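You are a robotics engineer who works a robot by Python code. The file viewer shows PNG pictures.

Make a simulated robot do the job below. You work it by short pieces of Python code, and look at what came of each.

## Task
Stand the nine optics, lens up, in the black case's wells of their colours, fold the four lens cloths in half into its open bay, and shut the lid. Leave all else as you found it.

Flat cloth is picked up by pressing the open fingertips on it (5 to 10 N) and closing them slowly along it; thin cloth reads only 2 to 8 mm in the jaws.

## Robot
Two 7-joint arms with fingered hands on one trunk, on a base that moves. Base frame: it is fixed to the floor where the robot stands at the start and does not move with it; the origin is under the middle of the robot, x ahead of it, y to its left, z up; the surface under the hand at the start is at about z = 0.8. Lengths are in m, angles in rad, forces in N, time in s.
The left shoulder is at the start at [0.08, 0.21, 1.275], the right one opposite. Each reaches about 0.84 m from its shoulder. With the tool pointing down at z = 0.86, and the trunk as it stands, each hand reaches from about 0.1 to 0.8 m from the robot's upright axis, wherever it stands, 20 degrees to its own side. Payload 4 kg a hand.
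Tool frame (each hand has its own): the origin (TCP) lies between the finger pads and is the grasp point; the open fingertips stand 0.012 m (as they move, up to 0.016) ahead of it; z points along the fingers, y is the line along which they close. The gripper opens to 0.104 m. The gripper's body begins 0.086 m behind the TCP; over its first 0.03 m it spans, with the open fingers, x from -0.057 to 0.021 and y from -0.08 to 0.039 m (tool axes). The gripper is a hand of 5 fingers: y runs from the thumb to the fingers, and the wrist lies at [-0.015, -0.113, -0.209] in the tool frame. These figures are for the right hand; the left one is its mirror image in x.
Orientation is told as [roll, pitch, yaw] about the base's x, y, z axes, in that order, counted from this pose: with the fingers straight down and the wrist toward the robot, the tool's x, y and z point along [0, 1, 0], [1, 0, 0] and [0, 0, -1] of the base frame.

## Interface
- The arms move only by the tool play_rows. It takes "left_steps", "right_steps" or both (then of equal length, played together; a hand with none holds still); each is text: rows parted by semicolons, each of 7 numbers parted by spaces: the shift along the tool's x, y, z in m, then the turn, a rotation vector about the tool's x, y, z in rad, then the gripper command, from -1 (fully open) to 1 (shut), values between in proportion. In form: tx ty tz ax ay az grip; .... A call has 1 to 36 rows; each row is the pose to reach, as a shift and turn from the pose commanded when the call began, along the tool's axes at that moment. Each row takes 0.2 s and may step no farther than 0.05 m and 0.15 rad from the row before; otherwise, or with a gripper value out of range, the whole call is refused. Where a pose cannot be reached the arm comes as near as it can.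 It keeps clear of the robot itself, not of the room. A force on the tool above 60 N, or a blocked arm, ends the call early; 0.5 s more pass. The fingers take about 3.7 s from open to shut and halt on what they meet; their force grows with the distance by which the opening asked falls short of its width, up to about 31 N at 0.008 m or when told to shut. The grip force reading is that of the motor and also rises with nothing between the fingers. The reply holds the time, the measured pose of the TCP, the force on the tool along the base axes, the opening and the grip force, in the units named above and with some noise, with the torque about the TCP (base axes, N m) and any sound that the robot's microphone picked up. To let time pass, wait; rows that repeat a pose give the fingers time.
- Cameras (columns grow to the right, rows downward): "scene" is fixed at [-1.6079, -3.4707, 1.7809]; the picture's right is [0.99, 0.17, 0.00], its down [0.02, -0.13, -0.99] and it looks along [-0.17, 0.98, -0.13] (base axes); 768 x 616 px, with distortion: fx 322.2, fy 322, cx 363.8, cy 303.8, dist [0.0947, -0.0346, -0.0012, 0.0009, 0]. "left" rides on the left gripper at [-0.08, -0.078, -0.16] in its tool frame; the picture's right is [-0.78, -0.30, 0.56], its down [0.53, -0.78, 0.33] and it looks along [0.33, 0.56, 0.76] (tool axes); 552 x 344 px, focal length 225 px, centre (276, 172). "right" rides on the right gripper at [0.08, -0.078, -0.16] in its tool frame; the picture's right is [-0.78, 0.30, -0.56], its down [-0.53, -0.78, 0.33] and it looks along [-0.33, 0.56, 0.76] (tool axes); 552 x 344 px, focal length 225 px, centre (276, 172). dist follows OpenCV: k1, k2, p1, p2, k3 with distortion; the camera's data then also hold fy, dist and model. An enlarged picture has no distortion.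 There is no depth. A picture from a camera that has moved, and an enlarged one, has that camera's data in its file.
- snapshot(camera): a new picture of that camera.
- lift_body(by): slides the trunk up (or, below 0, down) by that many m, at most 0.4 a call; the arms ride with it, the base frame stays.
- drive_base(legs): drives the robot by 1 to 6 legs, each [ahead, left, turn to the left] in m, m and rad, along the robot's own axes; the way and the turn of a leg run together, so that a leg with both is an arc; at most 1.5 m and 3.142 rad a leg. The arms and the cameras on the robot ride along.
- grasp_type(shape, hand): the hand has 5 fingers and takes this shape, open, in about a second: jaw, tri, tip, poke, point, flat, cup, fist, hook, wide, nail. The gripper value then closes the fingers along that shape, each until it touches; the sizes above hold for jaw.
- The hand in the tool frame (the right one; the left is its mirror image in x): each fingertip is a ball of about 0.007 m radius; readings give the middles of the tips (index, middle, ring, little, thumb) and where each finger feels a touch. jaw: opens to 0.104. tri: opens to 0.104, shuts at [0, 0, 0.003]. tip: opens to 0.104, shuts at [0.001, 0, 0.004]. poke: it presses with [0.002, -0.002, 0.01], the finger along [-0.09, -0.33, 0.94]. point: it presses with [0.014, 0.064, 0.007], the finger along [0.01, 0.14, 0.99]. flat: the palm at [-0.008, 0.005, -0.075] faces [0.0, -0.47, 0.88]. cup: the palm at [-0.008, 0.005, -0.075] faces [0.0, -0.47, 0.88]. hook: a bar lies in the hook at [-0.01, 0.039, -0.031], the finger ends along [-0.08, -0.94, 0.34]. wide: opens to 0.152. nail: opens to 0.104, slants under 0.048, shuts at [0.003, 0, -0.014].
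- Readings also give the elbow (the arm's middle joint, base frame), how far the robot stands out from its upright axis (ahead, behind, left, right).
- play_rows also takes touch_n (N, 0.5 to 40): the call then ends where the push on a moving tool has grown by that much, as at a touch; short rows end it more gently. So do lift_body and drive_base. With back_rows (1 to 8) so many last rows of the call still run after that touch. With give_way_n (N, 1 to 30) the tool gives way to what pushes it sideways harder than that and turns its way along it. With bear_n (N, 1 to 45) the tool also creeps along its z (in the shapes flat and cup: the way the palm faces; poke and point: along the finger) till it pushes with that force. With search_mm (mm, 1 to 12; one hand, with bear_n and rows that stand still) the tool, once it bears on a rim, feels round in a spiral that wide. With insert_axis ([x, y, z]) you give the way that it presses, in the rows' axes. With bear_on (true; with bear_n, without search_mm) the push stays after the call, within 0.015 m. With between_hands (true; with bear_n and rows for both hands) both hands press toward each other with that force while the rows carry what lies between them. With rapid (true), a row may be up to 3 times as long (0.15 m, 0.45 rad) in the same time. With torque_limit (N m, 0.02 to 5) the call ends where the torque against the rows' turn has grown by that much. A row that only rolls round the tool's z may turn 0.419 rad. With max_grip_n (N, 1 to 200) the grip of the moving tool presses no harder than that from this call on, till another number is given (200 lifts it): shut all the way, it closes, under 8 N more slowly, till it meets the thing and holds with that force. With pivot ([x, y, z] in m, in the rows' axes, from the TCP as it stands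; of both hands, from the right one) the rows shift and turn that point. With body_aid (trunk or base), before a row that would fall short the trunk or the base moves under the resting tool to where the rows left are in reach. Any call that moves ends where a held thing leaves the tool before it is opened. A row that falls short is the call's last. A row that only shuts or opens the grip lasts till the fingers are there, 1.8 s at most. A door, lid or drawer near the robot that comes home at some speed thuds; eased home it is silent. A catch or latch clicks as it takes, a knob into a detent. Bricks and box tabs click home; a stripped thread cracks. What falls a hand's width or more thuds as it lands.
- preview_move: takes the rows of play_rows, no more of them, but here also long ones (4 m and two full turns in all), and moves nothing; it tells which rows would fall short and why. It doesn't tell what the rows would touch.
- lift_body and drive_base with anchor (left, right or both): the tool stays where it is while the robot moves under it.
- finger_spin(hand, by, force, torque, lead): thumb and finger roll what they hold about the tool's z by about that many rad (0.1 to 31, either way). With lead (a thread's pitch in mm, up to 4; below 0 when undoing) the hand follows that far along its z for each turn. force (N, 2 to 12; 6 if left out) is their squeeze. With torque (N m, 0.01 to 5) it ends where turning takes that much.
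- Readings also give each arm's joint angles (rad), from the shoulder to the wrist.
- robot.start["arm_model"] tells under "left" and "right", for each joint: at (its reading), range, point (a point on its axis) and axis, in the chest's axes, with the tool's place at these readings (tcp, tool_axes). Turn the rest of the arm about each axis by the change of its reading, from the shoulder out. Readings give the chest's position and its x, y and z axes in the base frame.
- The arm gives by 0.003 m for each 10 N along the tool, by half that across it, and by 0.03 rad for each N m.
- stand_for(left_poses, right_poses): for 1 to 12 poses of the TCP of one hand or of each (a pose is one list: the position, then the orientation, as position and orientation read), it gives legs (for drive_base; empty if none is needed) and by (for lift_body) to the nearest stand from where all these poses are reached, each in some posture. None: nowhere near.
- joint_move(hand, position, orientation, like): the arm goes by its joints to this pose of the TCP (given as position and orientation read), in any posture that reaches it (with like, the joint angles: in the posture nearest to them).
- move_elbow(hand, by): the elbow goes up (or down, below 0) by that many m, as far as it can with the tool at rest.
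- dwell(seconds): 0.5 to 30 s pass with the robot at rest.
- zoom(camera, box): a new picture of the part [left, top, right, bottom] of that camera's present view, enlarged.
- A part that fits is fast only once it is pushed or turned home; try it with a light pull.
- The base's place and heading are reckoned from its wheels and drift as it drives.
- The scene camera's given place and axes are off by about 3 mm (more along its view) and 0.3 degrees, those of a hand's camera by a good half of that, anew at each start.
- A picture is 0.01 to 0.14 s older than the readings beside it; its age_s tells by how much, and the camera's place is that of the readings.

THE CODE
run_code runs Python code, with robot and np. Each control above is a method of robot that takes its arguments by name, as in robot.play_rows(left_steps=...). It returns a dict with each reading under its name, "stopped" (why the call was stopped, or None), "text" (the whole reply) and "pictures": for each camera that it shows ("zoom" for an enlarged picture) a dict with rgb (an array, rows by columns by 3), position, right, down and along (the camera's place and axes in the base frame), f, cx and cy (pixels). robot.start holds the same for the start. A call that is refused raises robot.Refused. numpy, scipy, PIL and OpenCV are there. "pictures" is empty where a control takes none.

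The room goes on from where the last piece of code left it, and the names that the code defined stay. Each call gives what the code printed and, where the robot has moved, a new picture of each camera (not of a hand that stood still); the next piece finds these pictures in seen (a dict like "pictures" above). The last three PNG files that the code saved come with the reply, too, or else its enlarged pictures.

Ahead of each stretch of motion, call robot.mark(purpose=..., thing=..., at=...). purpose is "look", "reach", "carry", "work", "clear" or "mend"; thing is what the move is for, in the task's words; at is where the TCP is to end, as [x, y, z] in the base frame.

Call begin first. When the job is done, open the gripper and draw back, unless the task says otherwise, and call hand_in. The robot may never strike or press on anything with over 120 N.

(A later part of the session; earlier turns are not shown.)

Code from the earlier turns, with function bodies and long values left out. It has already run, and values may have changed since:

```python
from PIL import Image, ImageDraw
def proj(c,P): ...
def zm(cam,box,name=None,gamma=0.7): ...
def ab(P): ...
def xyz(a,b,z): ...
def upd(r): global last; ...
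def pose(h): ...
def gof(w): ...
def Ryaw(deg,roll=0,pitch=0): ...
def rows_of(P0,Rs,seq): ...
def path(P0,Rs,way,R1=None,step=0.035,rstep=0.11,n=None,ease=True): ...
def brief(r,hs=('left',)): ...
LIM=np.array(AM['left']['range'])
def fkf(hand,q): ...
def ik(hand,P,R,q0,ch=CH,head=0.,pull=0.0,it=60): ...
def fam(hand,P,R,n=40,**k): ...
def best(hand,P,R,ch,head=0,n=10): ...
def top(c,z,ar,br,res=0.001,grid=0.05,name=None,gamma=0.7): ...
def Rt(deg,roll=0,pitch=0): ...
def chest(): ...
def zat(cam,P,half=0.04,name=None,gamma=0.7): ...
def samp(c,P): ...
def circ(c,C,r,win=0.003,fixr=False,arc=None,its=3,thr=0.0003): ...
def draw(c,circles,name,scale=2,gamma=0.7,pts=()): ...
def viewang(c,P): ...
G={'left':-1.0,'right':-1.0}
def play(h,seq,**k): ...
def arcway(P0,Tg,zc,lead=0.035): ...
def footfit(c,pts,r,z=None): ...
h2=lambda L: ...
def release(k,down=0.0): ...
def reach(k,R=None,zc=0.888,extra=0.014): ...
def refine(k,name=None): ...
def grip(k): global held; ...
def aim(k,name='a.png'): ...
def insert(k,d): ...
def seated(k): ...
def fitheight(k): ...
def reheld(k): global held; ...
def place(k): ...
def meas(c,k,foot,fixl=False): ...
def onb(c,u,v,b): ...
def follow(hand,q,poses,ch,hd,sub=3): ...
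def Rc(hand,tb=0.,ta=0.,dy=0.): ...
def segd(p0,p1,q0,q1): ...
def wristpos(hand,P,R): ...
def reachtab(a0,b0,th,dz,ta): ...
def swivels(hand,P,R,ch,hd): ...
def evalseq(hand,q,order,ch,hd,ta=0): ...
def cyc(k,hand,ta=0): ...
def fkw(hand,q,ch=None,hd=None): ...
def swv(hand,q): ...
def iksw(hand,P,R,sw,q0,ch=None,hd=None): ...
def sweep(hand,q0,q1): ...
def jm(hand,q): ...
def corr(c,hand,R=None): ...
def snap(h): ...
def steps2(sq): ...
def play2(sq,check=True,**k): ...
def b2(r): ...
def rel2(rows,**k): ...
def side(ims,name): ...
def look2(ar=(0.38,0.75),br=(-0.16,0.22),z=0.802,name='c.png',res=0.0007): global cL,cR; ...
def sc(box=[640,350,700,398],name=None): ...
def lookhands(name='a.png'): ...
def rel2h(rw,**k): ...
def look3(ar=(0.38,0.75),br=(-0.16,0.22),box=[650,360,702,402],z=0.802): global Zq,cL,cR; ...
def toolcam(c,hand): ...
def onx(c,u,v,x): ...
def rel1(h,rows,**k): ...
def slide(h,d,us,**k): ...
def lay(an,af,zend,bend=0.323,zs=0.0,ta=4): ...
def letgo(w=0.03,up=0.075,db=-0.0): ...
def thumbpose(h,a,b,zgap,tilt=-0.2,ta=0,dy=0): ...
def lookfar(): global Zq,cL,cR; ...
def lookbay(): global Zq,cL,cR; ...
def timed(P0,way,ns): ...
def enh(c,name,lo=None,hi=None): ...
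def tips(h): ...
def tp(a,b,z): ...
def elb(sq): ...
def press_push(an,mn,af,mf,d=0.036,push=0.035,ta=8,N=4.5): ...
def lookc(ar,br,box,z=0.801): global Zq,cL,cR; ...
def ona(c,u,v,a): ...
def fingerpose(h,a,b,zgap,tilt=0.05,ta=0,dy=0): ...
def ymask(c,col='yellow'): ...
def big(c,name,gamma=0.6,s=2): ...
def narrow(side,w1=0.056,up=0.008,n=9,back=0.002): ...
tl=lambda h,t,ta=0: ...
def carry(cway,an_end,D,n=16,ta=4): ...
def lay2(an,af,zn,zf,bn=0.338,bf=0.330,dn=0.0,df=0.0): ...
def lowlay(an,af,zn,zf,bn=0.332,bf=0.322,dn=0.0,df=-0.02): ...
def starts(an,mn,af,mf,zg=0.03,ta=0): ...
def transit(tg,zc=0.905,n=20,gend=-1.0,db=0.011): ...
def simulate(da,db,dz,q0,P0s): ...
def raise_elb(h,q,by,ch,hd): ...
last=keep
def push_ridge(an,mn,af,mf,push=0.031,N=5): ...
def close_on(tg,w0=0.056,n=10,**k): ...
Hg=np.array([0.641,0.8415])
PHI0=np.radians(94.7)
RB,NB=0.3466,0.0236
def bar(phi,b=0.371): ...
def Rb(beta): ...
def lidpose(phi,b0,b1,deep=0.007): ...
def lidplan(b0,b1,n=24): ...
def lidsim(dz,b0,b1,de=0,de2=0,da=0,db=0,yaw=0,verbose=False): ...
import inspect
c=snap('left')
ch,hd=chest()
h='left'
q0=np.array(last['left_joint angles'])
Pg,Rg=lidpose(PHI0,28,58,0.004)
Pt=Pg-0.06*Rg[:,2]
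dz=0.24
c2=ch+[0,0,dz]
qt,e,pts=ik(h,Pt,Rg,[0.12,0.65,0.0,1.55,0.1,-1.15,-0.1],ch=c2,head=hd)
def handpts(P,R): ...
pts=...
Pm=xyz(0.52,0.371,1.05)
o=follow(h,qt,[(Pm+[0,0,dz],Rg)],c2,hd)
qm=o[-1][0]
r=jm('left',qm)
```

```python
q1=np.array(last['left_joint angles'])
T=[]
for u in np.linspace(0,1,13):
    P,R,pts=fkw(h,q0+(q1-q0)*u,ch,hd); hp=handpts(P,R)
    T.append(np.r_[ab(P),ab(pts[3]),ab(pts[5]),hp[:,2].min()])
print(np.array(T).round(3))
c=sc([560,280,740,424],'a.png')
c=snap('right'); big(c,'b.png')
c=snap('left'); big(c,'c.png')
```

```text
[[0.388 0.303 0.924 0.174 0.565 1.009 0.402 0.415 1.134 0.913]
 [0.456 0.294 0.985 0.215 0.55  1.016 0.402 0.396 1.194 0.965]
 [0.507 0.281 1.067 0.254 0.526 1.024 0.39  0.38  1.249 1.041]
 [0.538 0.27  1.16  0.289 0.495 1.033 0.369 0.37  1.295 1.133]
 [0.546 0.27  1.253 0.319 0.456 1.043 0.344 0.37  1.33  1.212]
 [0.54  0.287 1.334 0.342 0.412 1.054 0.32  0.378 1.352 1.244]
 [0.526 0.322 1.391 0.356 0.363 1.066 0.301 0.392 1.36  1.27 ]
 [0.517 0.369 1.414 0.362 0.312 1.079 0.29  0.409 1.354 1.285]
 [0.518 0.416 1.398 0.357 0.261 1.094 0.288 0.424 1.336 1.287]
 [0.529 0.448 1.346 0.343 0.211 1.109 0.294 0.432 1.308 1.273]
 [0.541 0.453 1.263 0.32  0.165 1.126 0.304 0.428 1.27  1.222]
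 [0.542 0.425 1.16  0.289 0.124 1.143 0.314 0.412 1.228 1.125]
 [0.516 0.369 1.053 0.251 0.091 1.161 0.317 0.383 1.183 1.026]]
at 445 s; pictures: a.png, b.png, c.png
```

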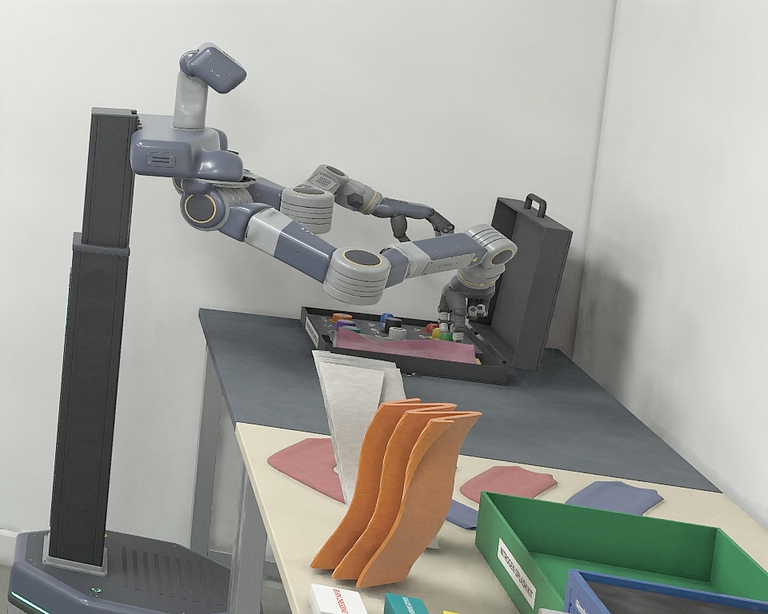

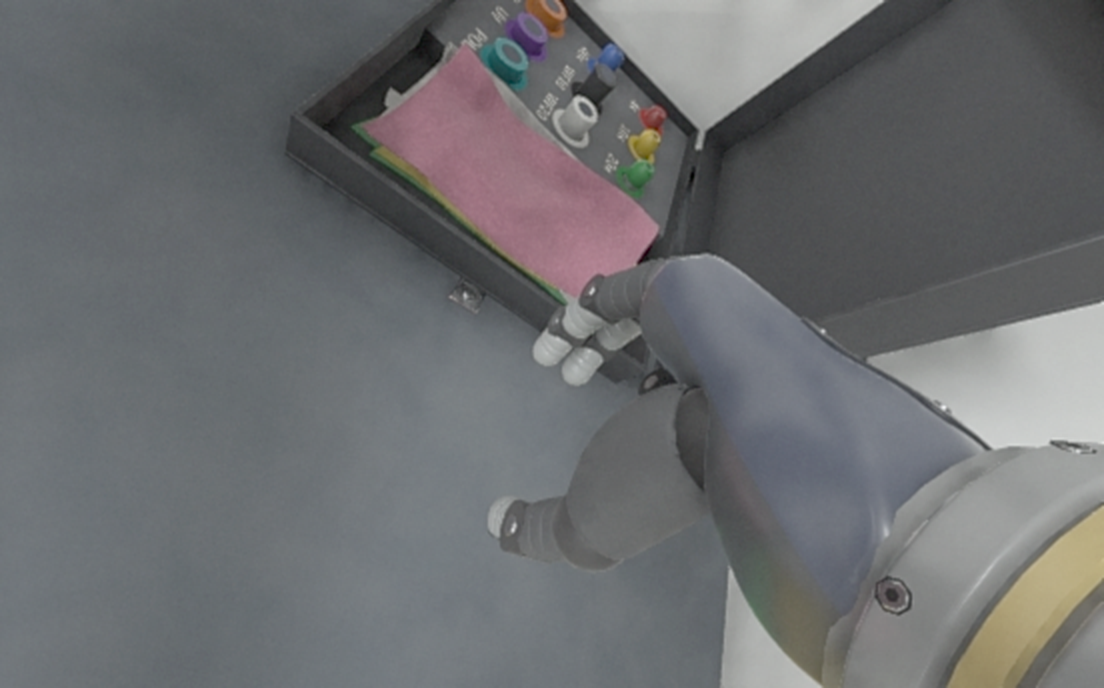

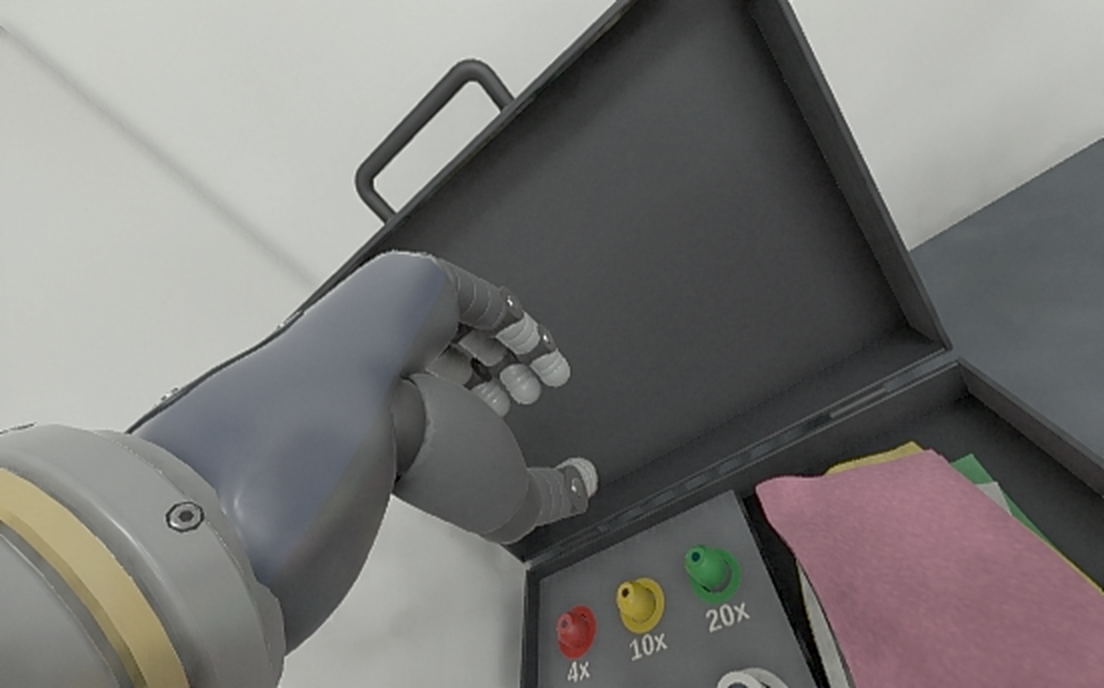

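```python
ch,hd=chest()
def lidsim2(dz,b0,b1,de=0,verbose=False):
    h='left'; P0,Rs=pose(h); sh=xyz(0,0,dz); c2=ch+sh; q=np.array(last['left_joint angles']); P1=P0+sh
    if de: q=raise_elb(h,q,de,c2,hd)
    Pg,Rg=lidpose(PHI0,b0,b1,0.004); Pt=Pg-0.06*Rg[:,2]
    M=xyz(0.58,0.371,max(P1[2],Pt[2])*0.5+Pt[2]*0.5+0.01)
    o=follow(h,q,path(P1,Rs,[M,Pt,Pg],Rg,n=8),c2,hd); q=o[-1][0]
    o+=follow(h,q,[lidpose(p,b0,b1,0.004) for p in np.linspace(PHI0,0,12)],c2,hd)
    E=np.array([ab(x[2][3]) for x in o]); Q=np.array([x[0] for x in o]); mg=np.minimum(Q-LIM[:,0],LIM[:,1]-Q)
    err=max(x[1] for x in o)
    if verbose: print(np.c_[E,Q].round(2))
    return round(err,4),mg.min().round(2),mg.min(0).argmin()+1,mg.min(1).argmin(),E[:,1].min().round(2),E[:,1].max().round(2),E[8].round(2),E[-1].round(2)
for dz in (0.12,0.16,0.2,0.24,0.28):
    for b0,b1 in ((28,58),(28,45),(35,62)):
        print(dz,b0,b1,lidsim2(dz,b0,b1))
print(lidsim2(0.24,28,58,verbose=True))
```

```text
0.12 28 58 (np.float64(0.5399), np.float64(0.02), np.int64(1), np.int64(15), np.float64(0.09), np.float64(0.15), array([0.31, 0.15, 1.28]), array([0.01, 0.13, 1.1 ]))
0.12 28 45 (np.float64(0.5891), np.float64(0.02), np.int64(1), np.int64(15), np.float64(0.08), np.float64(0.15), array([0.31, 0.15, 1.28]), array([0.  , 0.11, 1.12]))
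0.12 35 62 (np.float64(0.5145), np.float64(0.02), np.int64(1), np.int64(15), np.float64(0.09), np.float64(0.14), array([0.31, 0.14, 1.27]), array([0.01, 0.13, 1.09]))
0.16 28 58 (np.float64(0.5284), np.float64(0.02), np.int64(1), np.int64(15), np.float64(0.09), np.float64(0.15), array([0.31, 0.15, 1.31]), array([0.01, 0.14, 1.13]))
0.16 28 45 (np.float64(0.5988), np.float64(0.02), np.int64(1), np.int64(15), np.float64(0.09), np.float64(0.15), array([0.31, 0.15, 1.31]), array([0.01, 0.12, 1.15]))
0.16 35 62 (np.float64(0.5032), np.float64(0.02), np.int64(1), np.int64(14), np.float64(0.09), np.float64(0.15), array([0.3 , 0.14, 1.29]), array([0.01, 0.15, 1.12]))
0.2 28 58 (np.float64(0.537), np.float64(0.02), np.int64(1), np.int64(14), np.float64(0.09), np.float64(0.16), array([0.31, 0.15, 1.33]), array([0.02, 0.16, 1.15]))
0.2 28 45 (np.float64(0.5857), np.float64(0.02), np.int64(1), np.int64(15), np.float64(0.09), np.float64(0.15), array([0.31, 0.15, 1.33]), array([0.01, 0.13, 1.18]))
0.2 35 62 (np.float64(0.5127), np.float64(0.02), np.int64(1), np.int64(14), np.float64(0.09), np.float64(0.17), array([0.3 , 0.15, 1.31]), array([0.02, 0.17, 1.14]))
0.24 28 58 (np.float64(0.5297), np.float64(0.02), np.int64(1), np.int64(14), np.float64(0.1), np.float64(0.19), array([0.31, 0.15, 1.35]), array([0.03, 0.19, 1.16]))
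0.24 28 45 (np.float64(0.5889), np.float64(0.02), np.int64(1), np.int64(14), np.float64(0.09), np.float64(0.15), array([0.31, 0.15, 1.35]), array([0.01, 0.15, 1.2 ]))
0.24 35 62 (np.float64(0.5035), np.float64(0.02), np.int64(1), np.int64(14), np.float64(0.1), np.float64(0.21), array([0.3 , 0.15, 1.33]), array([0.03, 0.21, 1.15]))
0.28 28 58 (np.float64(0.5925), np.float64(0.02), np.int64(1), np.int64(14), np.float64(0.1), np.float64(0.31), array([0.3 , 0.16, 1.37]), array([0.06, 0.31, 1.16]))
0.28 28 45 (np.float64(0.5801), np.float64(0.02), np.int64(1), np.int64(14), np.float64(0.1), np.float64(0.18), array([0.3 , 0.16, 1.37]), array([0.02, 0.18, 1.21]))
0.28 35 62 (np.float64(0.4899), np.float64(0.02), np.int64(4), np.int64(19), np.float64(0.1), np.float64(0.34), array([0.29, 0.16, 1.35]), array([0.07, 0.34, 1.16]))
[[ 0.26  0.1   1.4  -0.87  1.49  1.54  2.11 -0.43 -1.29 -1.37]
 [ 0.27  0.1   1.39 -0.83  1.48  1.56  2.   -0.41 -1.22 -1.35]
 [ 0.27  0.11  1.39 -0.79  1.46  1.58  1.89 -0.39 -1.15 -1.33]
 [ 0.28  0.12  1.38 -0.74  1.45  1.59  1.77 -0.38 -1.07 -1.31]
 [ 0.29  0.13  1.38 -0.7   1.43  1.6   1.64 -0.37 -1.   -1.3 ]
 [ 0.3   0.14  1.37 -0.65  1.39  1.62  1.53 -0.33 -0.93 -1.3 ]
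 [ 0.31  0.15  1.35 -0.62  1.34  1.65  1.44 -0.27 -0.87 -1.32]
 [ 0.31  0.15  1.35 -0.61  1.31  1.66  1.41 -0.23 -0.84 -1.34]
 [ 0.31  0.15  1.35 -0.61  1.31  1.66  1.41 -0.23 -0.84 -1.34]
 [ 0.28  0.13  1.33 -0.73  1.25  1.7   1.65 -0.08 -0.96 -1.41]
 [ 0.25  0.12  1.31 -0.84  1.17  1.78  1.85  0.09 -1.06 -1.47]
 [ 0.22  0.11  1.29 -0.97  1.08  1.93  2.    0.31 -1.14 -1.53]
 [ 0.18  0.1   1.27 -1.1   1.    2.15  2.09  0.57 -1.2  -1.62]
 [ 0.16  0.1   1.26 -1.2   0.95  2.42  2.11  0.85 -1.28 -1.76]
 [ 0.15  0.1   1.25 -1.24  0.92  2.55  2.05  1.08 -1.41 -1.92]
 [ 0.13  0.1   1.25 -1.33  0.9   2.55  1.97  1.3  -1.59 -2.07]
 [ 0.04  0.1   1.24 -1.68  0.88  2.55  1.88  1.71 -1.81 -2.14]
 [ 0.01  0.13  1.22 -1.85  0.79  2.55  1.66  1.91 -1.99 -2.14]
 [ 0.01  0.15  1.2  -1.85  0.68  2.55  1.39  1.84 -1.99 -2.33]
 [ 0.03  0.19  1.16 -1.85  0.48  2.55  0.98  1.68 -1.99 -2.6 ]]
(np.float64(0.5297), np.float64(0.02), np.int64(1), np.int64(14), np.float64(0.1), np.float64(0.19), array([0.31, 0.15, 1.35]), array([0.03, 0.19, 1.16]))
at 445 s; pictures: none, as the robot has not moved
```

```python
cL1=snap('left')
robot.mark(purpose='reach',thing='lid of the black case',at=[float(x) for x in Pg])
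r=upd(robot.lift_body(by=0.24)); b2(r); print([l for l in r['text'].split('\n') if 'leant' in l or 'sound' in l or 'chest pos' in l])
ch,hd=chest()
cL2=snap('left'); big(cL2,'c.png')
q=np.array(last['left_joint angles'])
for de in (-0.1,-0.2,-0.23,-0.245):
    qq=raise_elb('left',q,de,ch,hd); print(de,qq.round(2),ab(fkw('left',qq)[2][3]).round(3), lidsim2(0,28,58,de))
```

```text
t 448.6 stopped: None
  left [0.5203 0.3697 1.2893] [ 0.004 -0.487 -0.377] F [-3.9, 2.1, -1.8] gap 0.0343 gf 0.1 touch [] elb [0.25 0.09 1.4 ]
  right [0.5114 0.0397 1.1743] [-0.002  0.002  1.199] F [0.0, 0.1, 0.3] gap 0.0577 gf 0.0 touch [] elb [ 0.3  -0.27  1.34]
['chest position: [0.0506, 0.1186, 1.4204]']
-0.1 [-0.85  1.17  1.34  2.18 -0.32 -1.46 -1.06] [0.247 0.118 1.3  ] (np.float64(0.5302), np.float64(0.02), np.int64(1), np.int64(14), np.float64(0.1), np.float64(0.19), array([0.29, 0.17, 1.28]), array([0.03, 0.19, 1.16]))
-0.2 [-0.65  0.78  1.    2.18 -0.12 -1.55 -0.65] [0.233 0.201 1.2  ] (np.float64(0.0002), np.float64(0.38), np.int64(2), np.int64(16), np.float64(0.2), np.float64(0.43), array([0.26, 0.22, 1.21]), array([-0.05,  0.33,  1.15]))
-0.23 [-0.46  0.63  0.76  2.18 -0.02 -1.57 -0.46] [0.223 0.252 1.17 ] (np.float64(0.0002), np.float64(0.36), np.int64(2), np.int64(16), np.float64(0.25), np.float64(0.4), array([0.25, 0.26, 1.19]), array([-0.06,  0.36,  1.15]))
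-0.245 [-0.25  0.54  0.5   2.18  0.06 -1.56 -0.31] [0.215 0.294 1.155] (np.float64(0.0002), np.float64(0.34), np.int64(2), np.int64(16), np.float64(0.29), np.float64(0.41), array([0.25, 0.29, 1.17]), array([-0.05,  0.39,  1.16]))
at 449 s; pictures: scene, right, left, c.png
```

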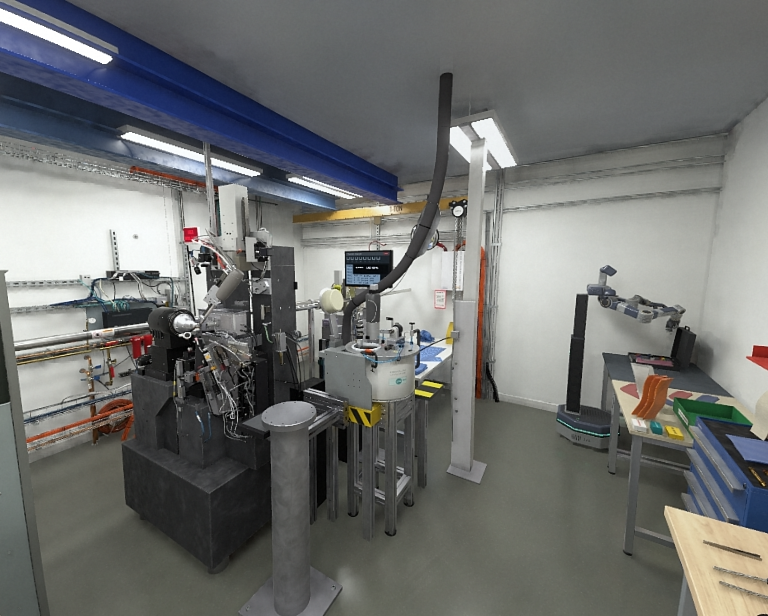

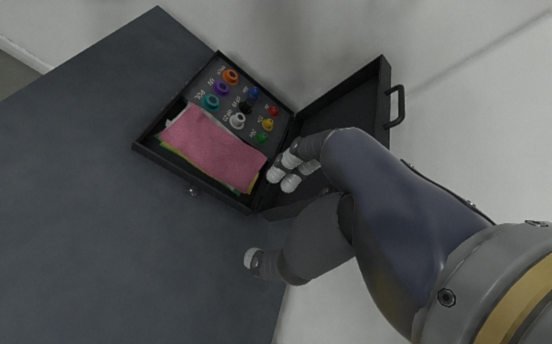

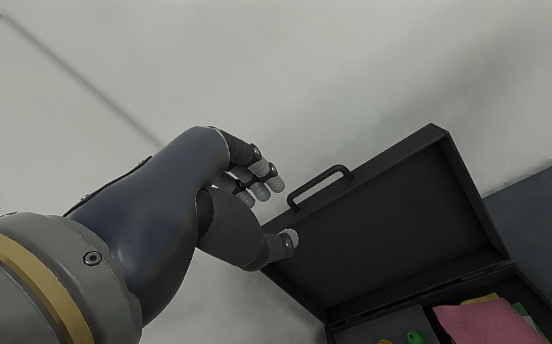

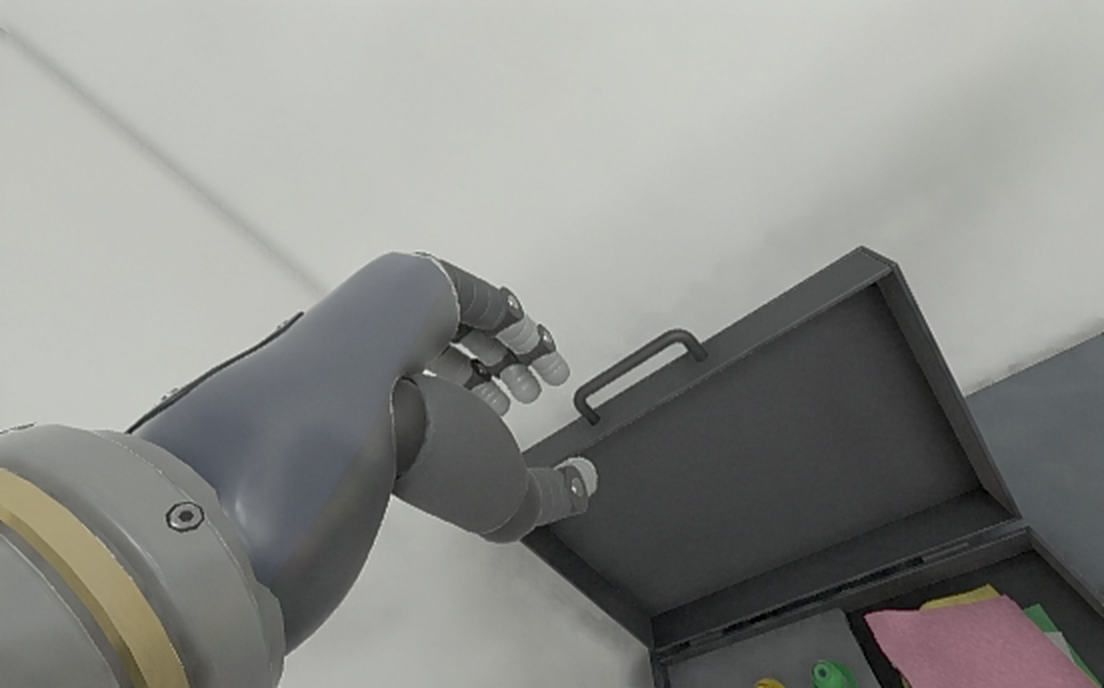

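```python
from PIL import ImageDraw
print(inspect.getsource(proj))
cR2=snap('right')
r=upd(robot.move_elbow(hand='left',by=-0.24)); b2(r); print(r['text'])
def over(c,name,s=3,box=None):
    I=Image.fromarray((255*(c['rgb']/255.)**0.6).astype('u1')); I=I.resize((I.width*s,I.height*s),Image.LANCZOS); d=ImageDraw.Draw(I)
    U=[]
    for b in (0.331,0.371,0.386,0.441):
        u=np.array(proj(c,bar(PHI0,b))).ravel()[:2]; u=(u+0.5)*s; U.append(u); d.ellipse([u[0]-3,u[1]-3,u[0]+3,u[1]+3],outline='red')
    m=np.mean(U,0); return I.crop((int(m[0]-220),int(m[1]-220),int(m[0]+220),int(m[1]+220)))
W=Image.new('RGB',(1320,440))
for i,c in enumerate((cL1,cL2,cR2)): W.paste(over(c,None),(440*i,0))
W.save('a.png')
```

```text
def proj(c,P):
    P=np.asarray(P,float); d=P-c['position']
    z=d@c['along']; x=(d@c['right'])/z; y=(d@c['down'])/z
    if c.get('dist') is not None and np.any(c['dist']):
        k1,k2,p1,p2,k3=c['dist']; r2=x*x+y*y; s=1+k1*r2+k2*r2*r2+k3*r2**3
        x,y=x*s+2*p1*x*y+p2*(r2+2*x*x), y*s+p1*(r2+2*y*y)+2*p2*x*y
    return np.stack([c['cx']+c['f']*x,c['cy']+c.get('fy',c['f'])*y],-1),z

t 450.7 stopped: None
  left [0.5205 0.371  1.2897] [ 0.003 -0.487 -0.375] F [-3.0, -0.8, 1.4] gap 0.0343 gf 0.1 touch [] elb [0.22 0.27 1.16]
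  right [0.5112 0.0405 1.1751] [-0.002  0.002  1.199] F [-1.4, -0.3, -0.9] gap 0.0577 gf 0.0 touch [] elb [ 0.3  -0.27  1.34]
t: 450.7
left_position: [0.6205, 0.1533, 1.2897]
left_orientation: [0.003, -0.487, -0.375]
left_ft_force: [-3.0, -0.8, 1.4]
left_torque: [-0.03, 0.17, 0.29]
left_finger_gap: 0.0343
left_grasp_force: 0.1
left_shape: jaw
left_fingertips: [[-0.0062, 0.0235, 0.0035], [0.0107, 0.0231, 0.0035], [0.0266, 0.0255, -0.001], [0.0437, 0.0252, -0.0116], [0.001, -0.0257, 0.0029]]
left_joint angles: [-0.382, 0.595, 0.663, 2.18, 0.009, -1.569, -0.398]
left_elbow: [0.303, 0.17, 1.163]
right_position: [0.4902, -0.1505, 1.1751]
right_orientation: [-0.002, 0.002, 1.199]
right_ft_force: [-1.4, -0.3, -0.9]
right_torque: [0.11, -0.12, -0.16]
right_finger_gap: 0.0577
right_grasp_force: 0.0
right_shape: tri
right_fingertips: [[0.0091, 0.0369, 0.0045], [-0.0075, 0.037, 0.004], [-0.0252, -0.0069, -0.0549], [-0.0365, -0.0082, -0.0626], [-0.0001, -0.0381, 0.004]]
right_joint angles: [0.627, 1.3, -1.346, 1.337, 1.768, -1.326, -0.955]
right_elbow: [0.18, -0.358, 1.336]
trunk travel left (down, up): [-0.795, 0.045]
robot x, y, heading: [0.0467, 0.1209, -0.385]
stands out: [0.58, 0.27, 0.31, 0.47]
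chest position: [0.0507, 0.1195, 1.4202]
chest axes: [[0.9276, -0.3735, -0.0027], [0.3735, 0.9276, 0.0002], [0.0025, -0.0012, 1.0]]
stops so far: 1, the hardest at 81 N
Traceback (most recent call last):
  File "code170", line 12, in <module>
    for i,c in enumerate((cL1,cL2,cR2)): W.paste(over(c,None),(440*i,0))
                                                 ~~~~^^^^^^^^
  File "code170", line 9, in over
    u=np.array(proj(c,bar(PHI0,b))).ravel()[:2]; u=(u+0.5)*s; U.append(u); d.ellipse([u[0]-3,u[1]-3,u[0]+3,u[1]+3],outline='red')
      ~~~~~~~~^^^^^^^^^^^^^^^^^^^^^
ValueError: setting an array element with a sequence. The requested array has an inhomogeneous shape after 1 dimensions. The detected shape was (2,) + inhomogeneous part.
at 451 s; pictures: scene
```

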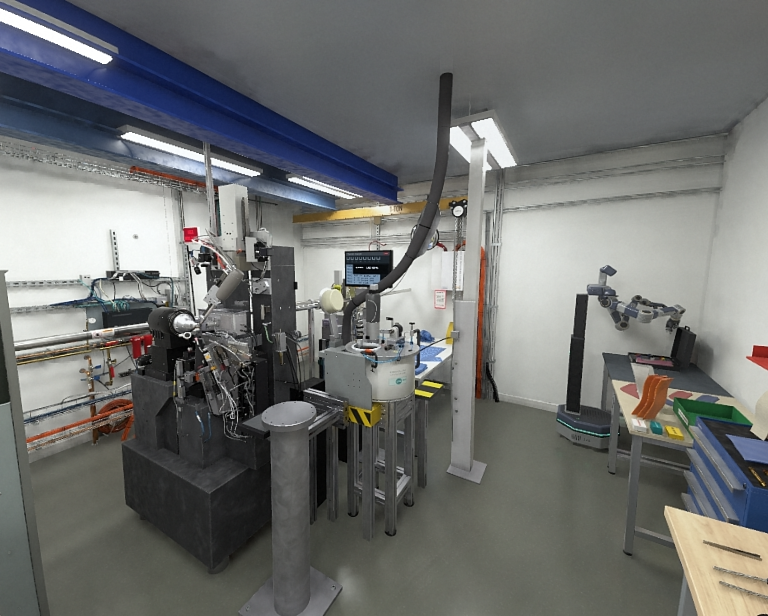

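```python
def over(c,s=3):
    I=Image.fromarray((255*(c['rgb']/255.)**0.6).astype('u1')); I=I.resize((I.width*s,I.height*s),Image.LANCZOS); d=ImageDraw.Draw(I)
    U=[]
    for b in (0.331,0.371,0.386,0.441):
        u=proj(c,bar(PHI0,b))[0]; u=(u+0.5)*s; U.append(u); d.ellipse([u[0]-3,u[1]-3,u[0]+3,u[1]+3],outline='red')
    m=np.mean(U,0); return I.crop((int(m[0]-220),int(m[1]-220),int(m[0]+220),int(m[1]+220)))
W=Image.new('RGB',(1320,440))
for i,c in enumerate((cL1,cL2,cR2)): W.paste(over(c),(440*i,0))
W.save('a.png')
ch,hd=chest()
print(lidsim2(0,28,58,verbose=True))
P0,Rs=pose('left')
Pg,Rg=lidpose(PHI0,28,58,0.004); Pt=Pg-0.06*Rg[:,2]
seq=[(Pt,Rg,G['left']),(Pg,Rg,G['left'])]+[(*lidpose(p,28,58,0.004),G['left']) for p in np.linspace(PHI0,0,20)[1:]]
print(robot.preview_move(left_steps=rows_of(P0,Rs,seq))['text'])
print(G, RB, NB)
```

```text
[[ 0.22  0.27  1.16 -0.38  0.6   0.66  2.11  0.   -1.52 -0.4 ]
 [ 0.23  0.27  1.17 -0.37  0.63  0.65  2.   -0.01 -1.43 -0.4 ]
 [ 0.24  0.27  1.17 -0.36  0.66  0.65  1.89 -0.01 -1.34 -0.41]
 [ 0.25  0.27  1.18 -0.34  0.69  0.64  1.77 -0.02 -1.25 -0.42]
 [ 0.25  0.27  1.19 -0.32  0.72  0.64  1.65 -0.02 -1.16 -0.43]
 [ 0.26  0.27  1.19 -0.31  0.73  0.64  1.54 -0.01 -1.06 -0.44]
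 [ 0.25  0.27  1.18 -0.3   0.71  0.64  1.45  0.01 -0.96 -0.46]
 [ 0.25  0.27  1.18 -0.29  0.7   0.65  1.41  0.03 -0.92 -0.47]
 [ 0.25  0.27  1.18 -0.29  0.7   0.65  1.41  0.03 -0.92 -0.47]
 [ 0.2   0.28  1.15 -0.36  0.52  0.68  1.65  0.11 -0.95 -0.45]
 [ 0.15  0.29  1.13 -0.44  0.31  0.71  1.85  0.2  -0.92 -0.39]
 [ 0.07  0.33  1.12 -0.51  0.04  0.72  2.    0.27 -0.78 -0.28]
 [-0.01  0.38  1.14 -0.52 -0.28  0.63  2.09  0.25 -0.54 -0.08]
 [-0.08  0.39  1.17 -0.38 -0.53  0.44  2.11  0.17 -0.25  0.05]
 [-0.12  0.39  1.2  -0.27 -0.7   0.31  2.04  0.14  0.05  0.06]
 [-0.14  0.38  1.22 -0.22 -0.79  0.23  1.9   0.13  0.33  0.05]
 [-0.14  0.38  1.22 -0.2  -0.8   0.19  1.7   0.12  0.59  0.04]
 [-0.13  0.38  1.21 -0.2  -0.74  0.17  1.45  0.11  0.83  0.04]
 [-0.1   0.38  1.19 -0.21 -0.62  0.16  1.14  0.1   1.07  0.04]
 [-0.06  0.37  1.15 -0.25 -0.42  0.2   0.74  0.08  1.33  0.06]]
(np.float64(0.0002), np.float64(0.36), np.int64(2), np.int64(16), np.float64(0.27), np.float64(0.39), array([0.25, 0.27, 1.18]), array([-0.06,  0.37,  1.15]))
every row is in reach
left fingertips at the last pose, as now bent (base frame): [[0.426, 0.223, 0.881], [0.432, 0.24, 0.882], [0.436, 0.255, 0.884], [0.433, 0.274, 0.891], [0.404, 0.24, 0.84]]
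{'left': 0.34615384615384603, 'right': -0.15384615384615397} 0.3466 0.0236
at 451 s; pictures: scene, a.png
```

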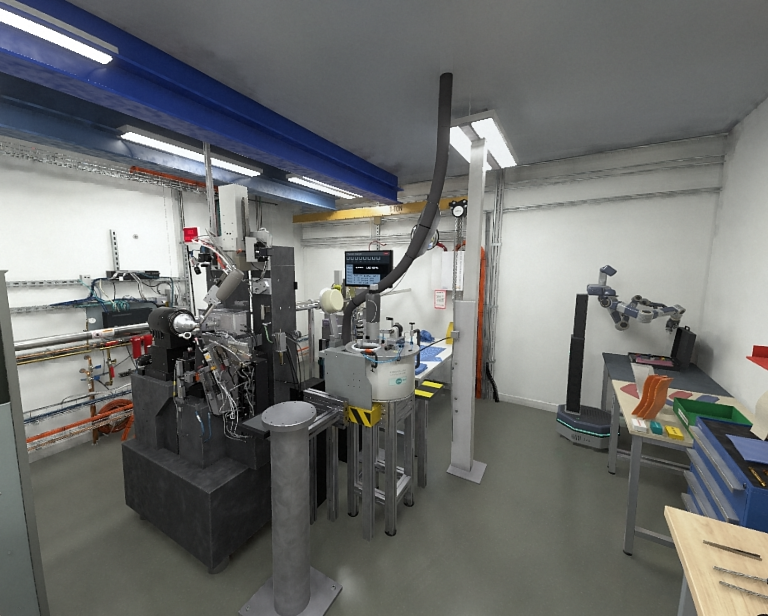

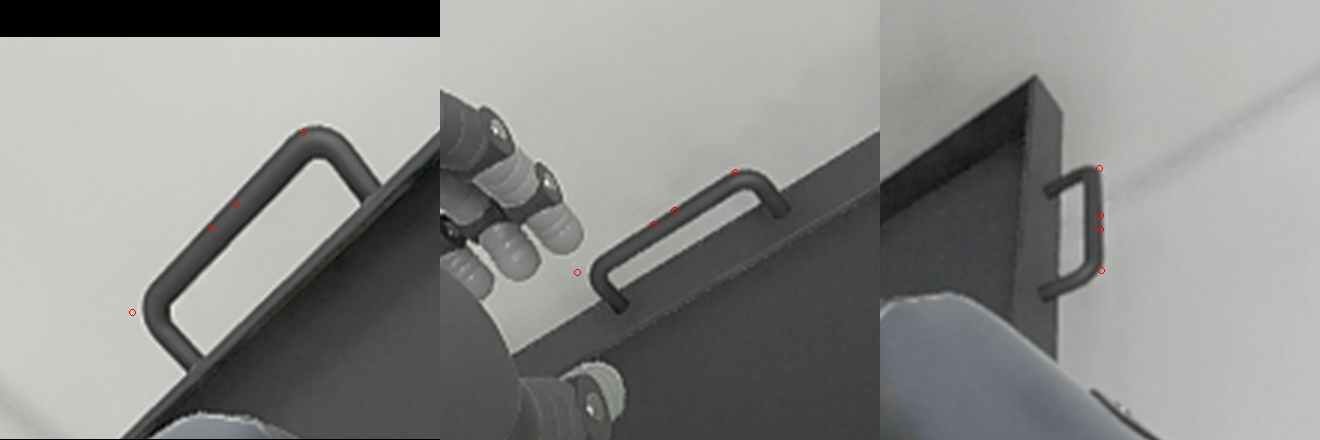

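```python
from scipy.optimize import least_squares
offs={0.331:[(13,-2),(13,0),(-6,5)],0.441:[(13,-5),(15,-4),(-7,0)]}
Cn=[]
for b,of in offs.items():
    U=[proj(c,bar(PHI0,b))[0]+np.array(o)/3 for c,o in zip((cL1,cL2,cR2),of)]
    s=least_squares(lambda P:np.concatenate([proj(c,P)[0]-u for c,u in zip((cL1,cL2,cR2),U)]),bar(PHI0,b))
    print(ab(s.x).round(4),ab(bar(PHI0,b)).round(4),s.fun.round(1)); Cn.append(s.x)
# hinge and front wall in the present views
def marks(c,pts,name,s=3):
    I=Image.fromarray((255*(c['rgb']/255.)**0.5).astype('u1')); I=I.resize((I.width*s,I.height*s),Image.LANCZOS); d=ImageDraw.Draw(I)
    for P in pts:
        u=(proj(c,P)[0]+0.5)*s; d.ellipse([u[0]-3,u[1]-3,u[0]+3,u[1]+3],outline='red')
    I.save(name)
pts=[xyz(Hg[0],b,Hg[1]) for b in np.linspace(0.183,0.587,9)]+[xyz(0.327,b,0.84) for b in (0.183,0.385,0.587)]+[xyz(0.668,b,1.152) for b in (0.183,0.587)]
marks(cL1,pts,'a.png',2); marks(cL2,pts,'b.png',2); marks(cR2,pts,'c.png',2)
```

```text
[0.6907 0.326  1.1821] [0.6929 0.331  1.185 ] [ 0.1 -0.3 -0.4  0.2 -0.3  0.2]
[0.6879 0.4321 1.1831] [0.6929 0.441  1.185 ] [-0.5 -0.7 -0.3  1.3  0.   1.4]
at 451 s; pictures: a.png, b.png, c.png
```

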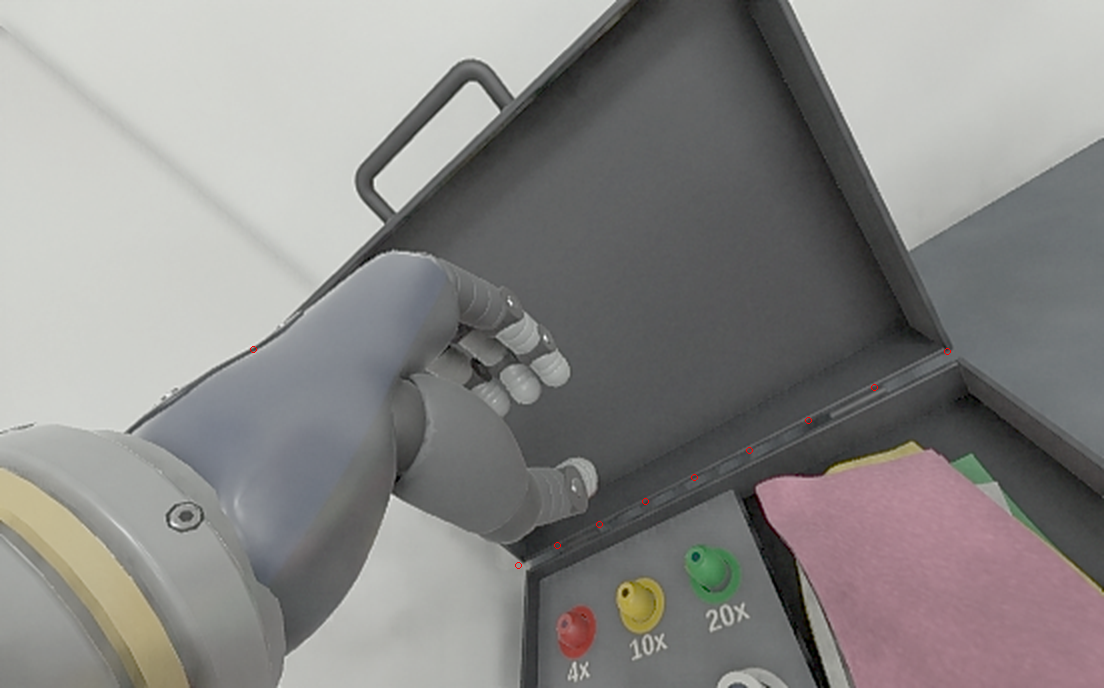

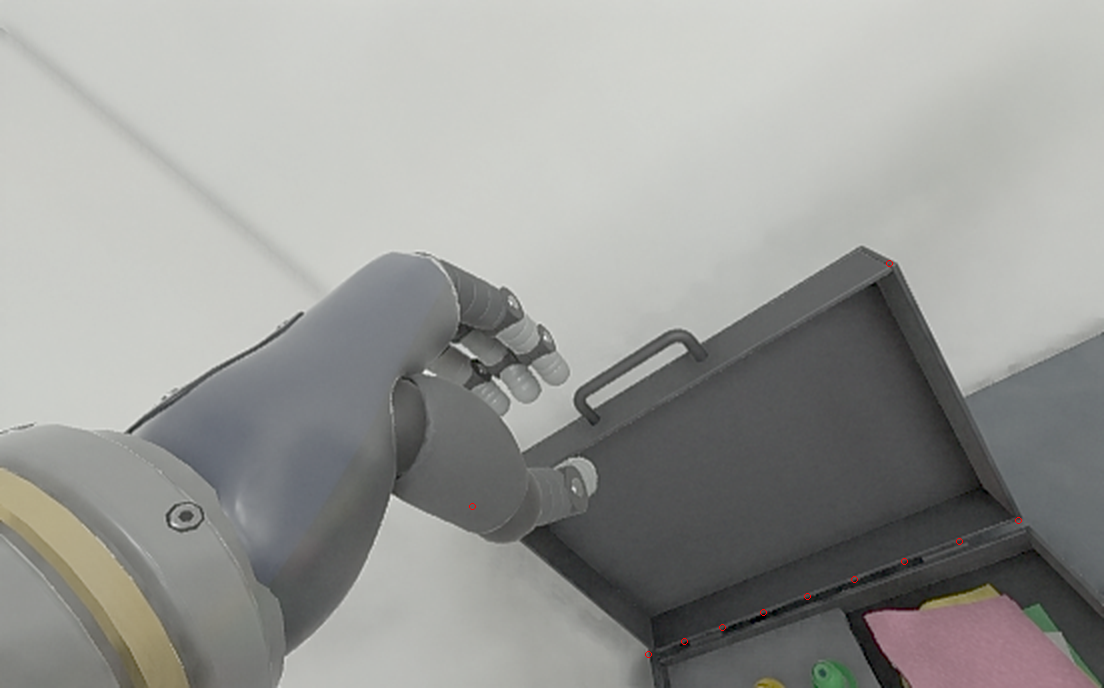

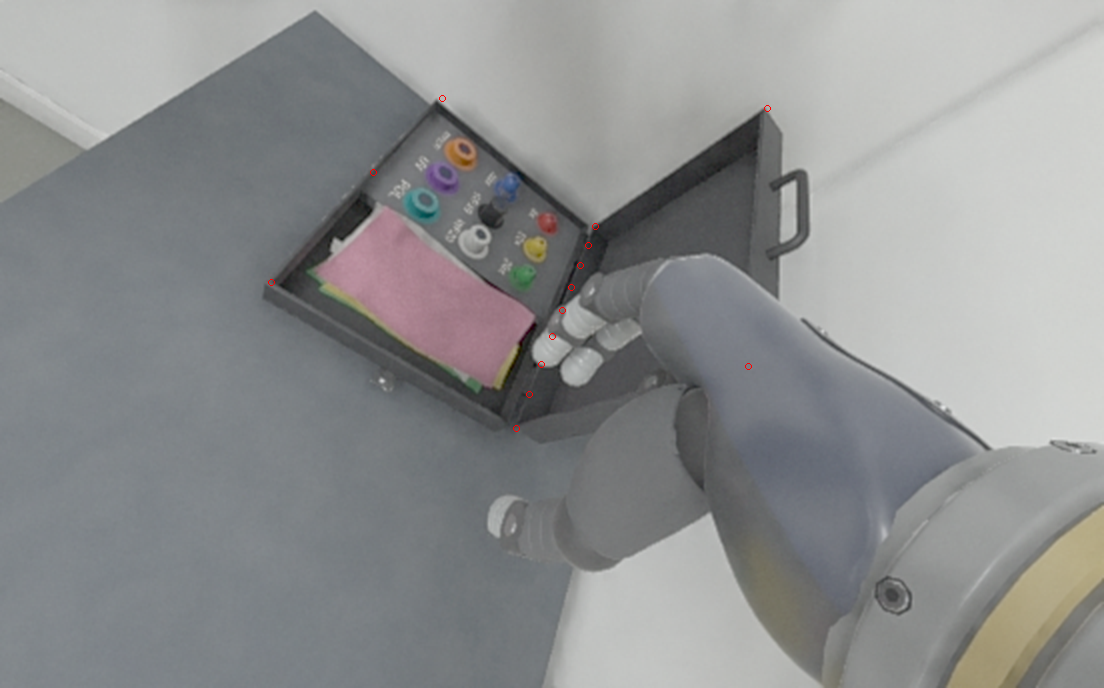

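```python
RB,NB=0.3438,0.0204
def bar(phi,b=0.366):
    p=Hg+RB*np.array([-np.cos(np.radians(phi) if phi>6.3 and PHI0>6.3 else phi),0]) if False else None
    f=phi
    p=Hg+RB*np.array([-np.cos(f),np.sin(f)])+NB*np.array([np.sin(f),np.cos(f)]); return xyz(p[0],b,p[1])
print(PHI0,ab(bar(PHI0)),ab(bar(0)))
P0,Rs=pose('left')
Pg,Rg=lidpose(PHI0,28,58,0.004); Pt=Pg-0.05*Rg[:,2]
M=xyz(0.61,0.368,1.272)
pp=timed(P0,[M,Pt,Pg-0.012*Rg[:,2],Pg],[4,7,10,12])
seq=[(P,Rg,G['left']) for P in pp]
print(ab(np.array(pp)).round(3))
robot.mark(purpose='reach',thing='lid of the black case',at=[float(x) for x in Pg])
r=play('left',seq); b2(r)
big(snap('left'),'a.png'); c=snap('right'); u=proj(c,bar(PHI0))[0]; print(u)
zm('right',[int(u[0]-80),int(u[1]-50),int(u[0]+80),int(u[1]+50)],'b.png')
```

```text
1.65282680163863 [0.6895 0.366  1.1825] [0.2972 0.366  0.8619]
[[0.544 0.37  1.288]
 [0.567 0.369 1.284]
 [0.589 0.369 1.279]
 [0.61  0.368 1.272]
 [0.632 0.367 1.259]
 [0.653 0.366 1.24 ]
 [0.668 0.366 1.223]
 [0.676 0.366 1.21 ]
 [0.681 0.366 1.198]
 [0.686 0.366 1.19 ]
 [0.689 0.366 1.183]
 [0.691 0.366 1.179]]
t 453.4 stopped: None
  left [0.6914 0.3649 1.1795] [-0.005 -0.49  -0.381] F [-4.0, 1.8, 1.1] gap 0.0343 gf 0.0 touch [] elb [0.24 0.27 1.18]
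  right [0.5114 0.0403 1.175 ] [-0.002  0.002  1.199] F [-0.5, 0.6, -1.5] gap 0.0577 gf 0.0 touch [] elb [ 0.3  -0.27  1.34]
[400.726  106.9632]
at 453 s; pictures: scene, left, a.png, b.png
```

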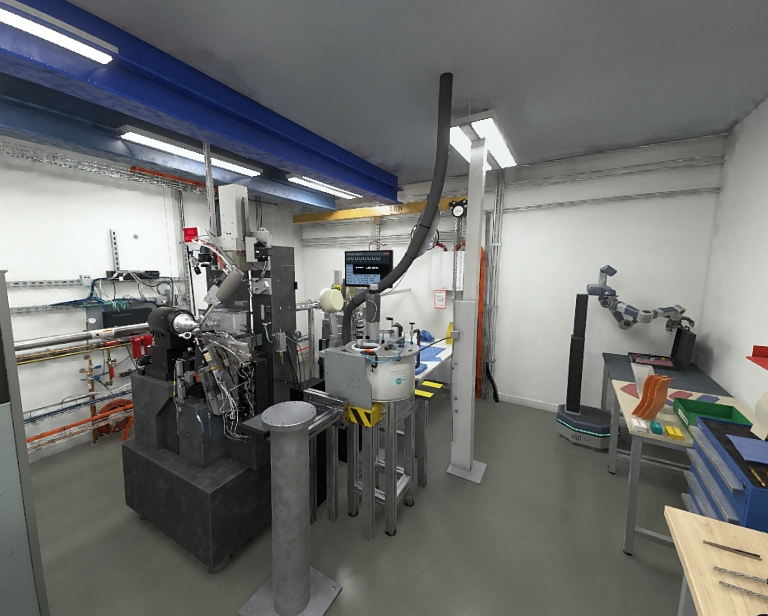

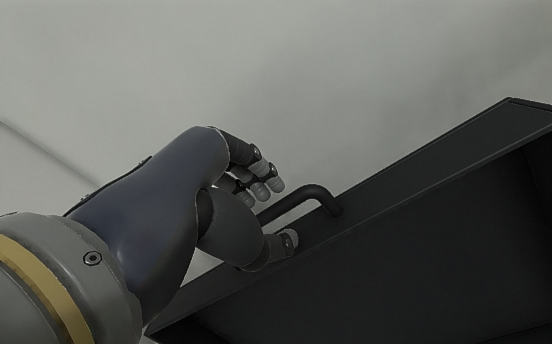

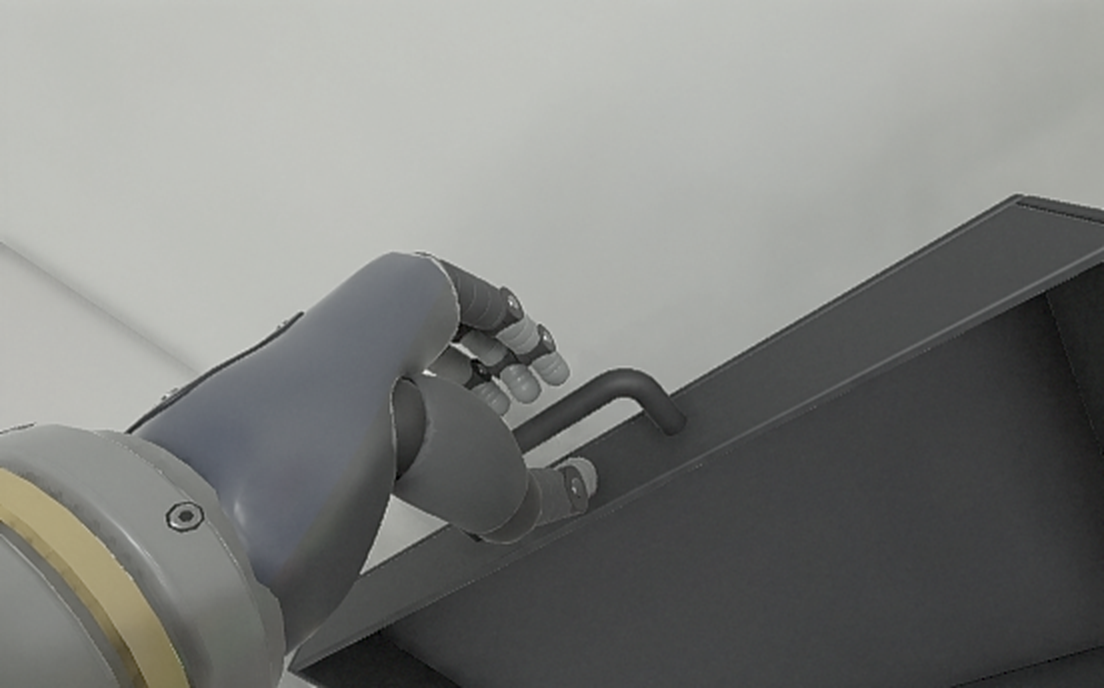

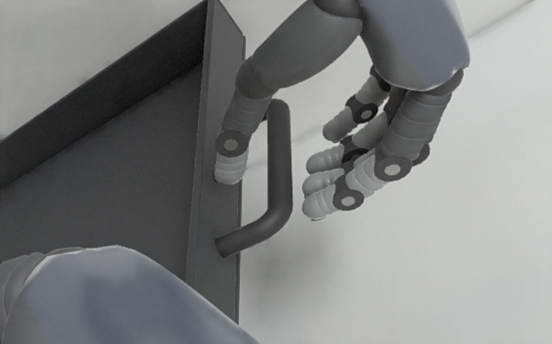

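```python
robot.mark(purpose='work',thing='lid of the black case',at=[float(x) for x in lidpose(0,28,58,0.004)[0]])
r=play('left',[(Pg,Rg,1.0)],max_grip_n=12); b2(r); print(r['left_fingertips'],r.get('left_touch'))
if r['stopped'] is None and 0.005<r['left_finger_gap']<0.016:
    ph=np.radians([94,92,88.5,84,79,74,69,64.5,61,59.5])
    seq=[(*lidpose(p,28,58,0.004),1.0) for p in ph]
    r=play('left',seq); b2(r); print(r['text'])
c=snap('right'); u=proj(c,pose('left')[0])[0]; print(u)
zm('right',[int(u[0]-80),int(u[1]-50),int(u[0]+80),int(u[1]+50)],'b.png'); big(c,'a.png')
```

```text
t 454.1 stopped: None
  left [0.6917 0.3662 1.1787] [ 0.003 -0.485 -0.375] F [-4.0, 1.8, 1.6] gap 0.0226 gf 0.0 touch [] elb [0.24 0.27 1.18]
  right [0.5113 0.0402 1.175 ] [-0.002  0.002  1.199] F [-0.4, 0.8, -2.2] gap 0.0577 gf 0.0 touch [] elb [ 0.3  -0.27  1.34]
[[-0.0059, 0.0168, 0.0041], [0.0109, 0.0183, 0.0032], [0.0271, 0.0165, 0.0008], [0.0425, 0.0192, -0.0125], [-0.0001, -0.0187, 0.0027]] None
[399.4049 108.7677]
at 454 s; pictures: scene, left, b.png, a.png
```

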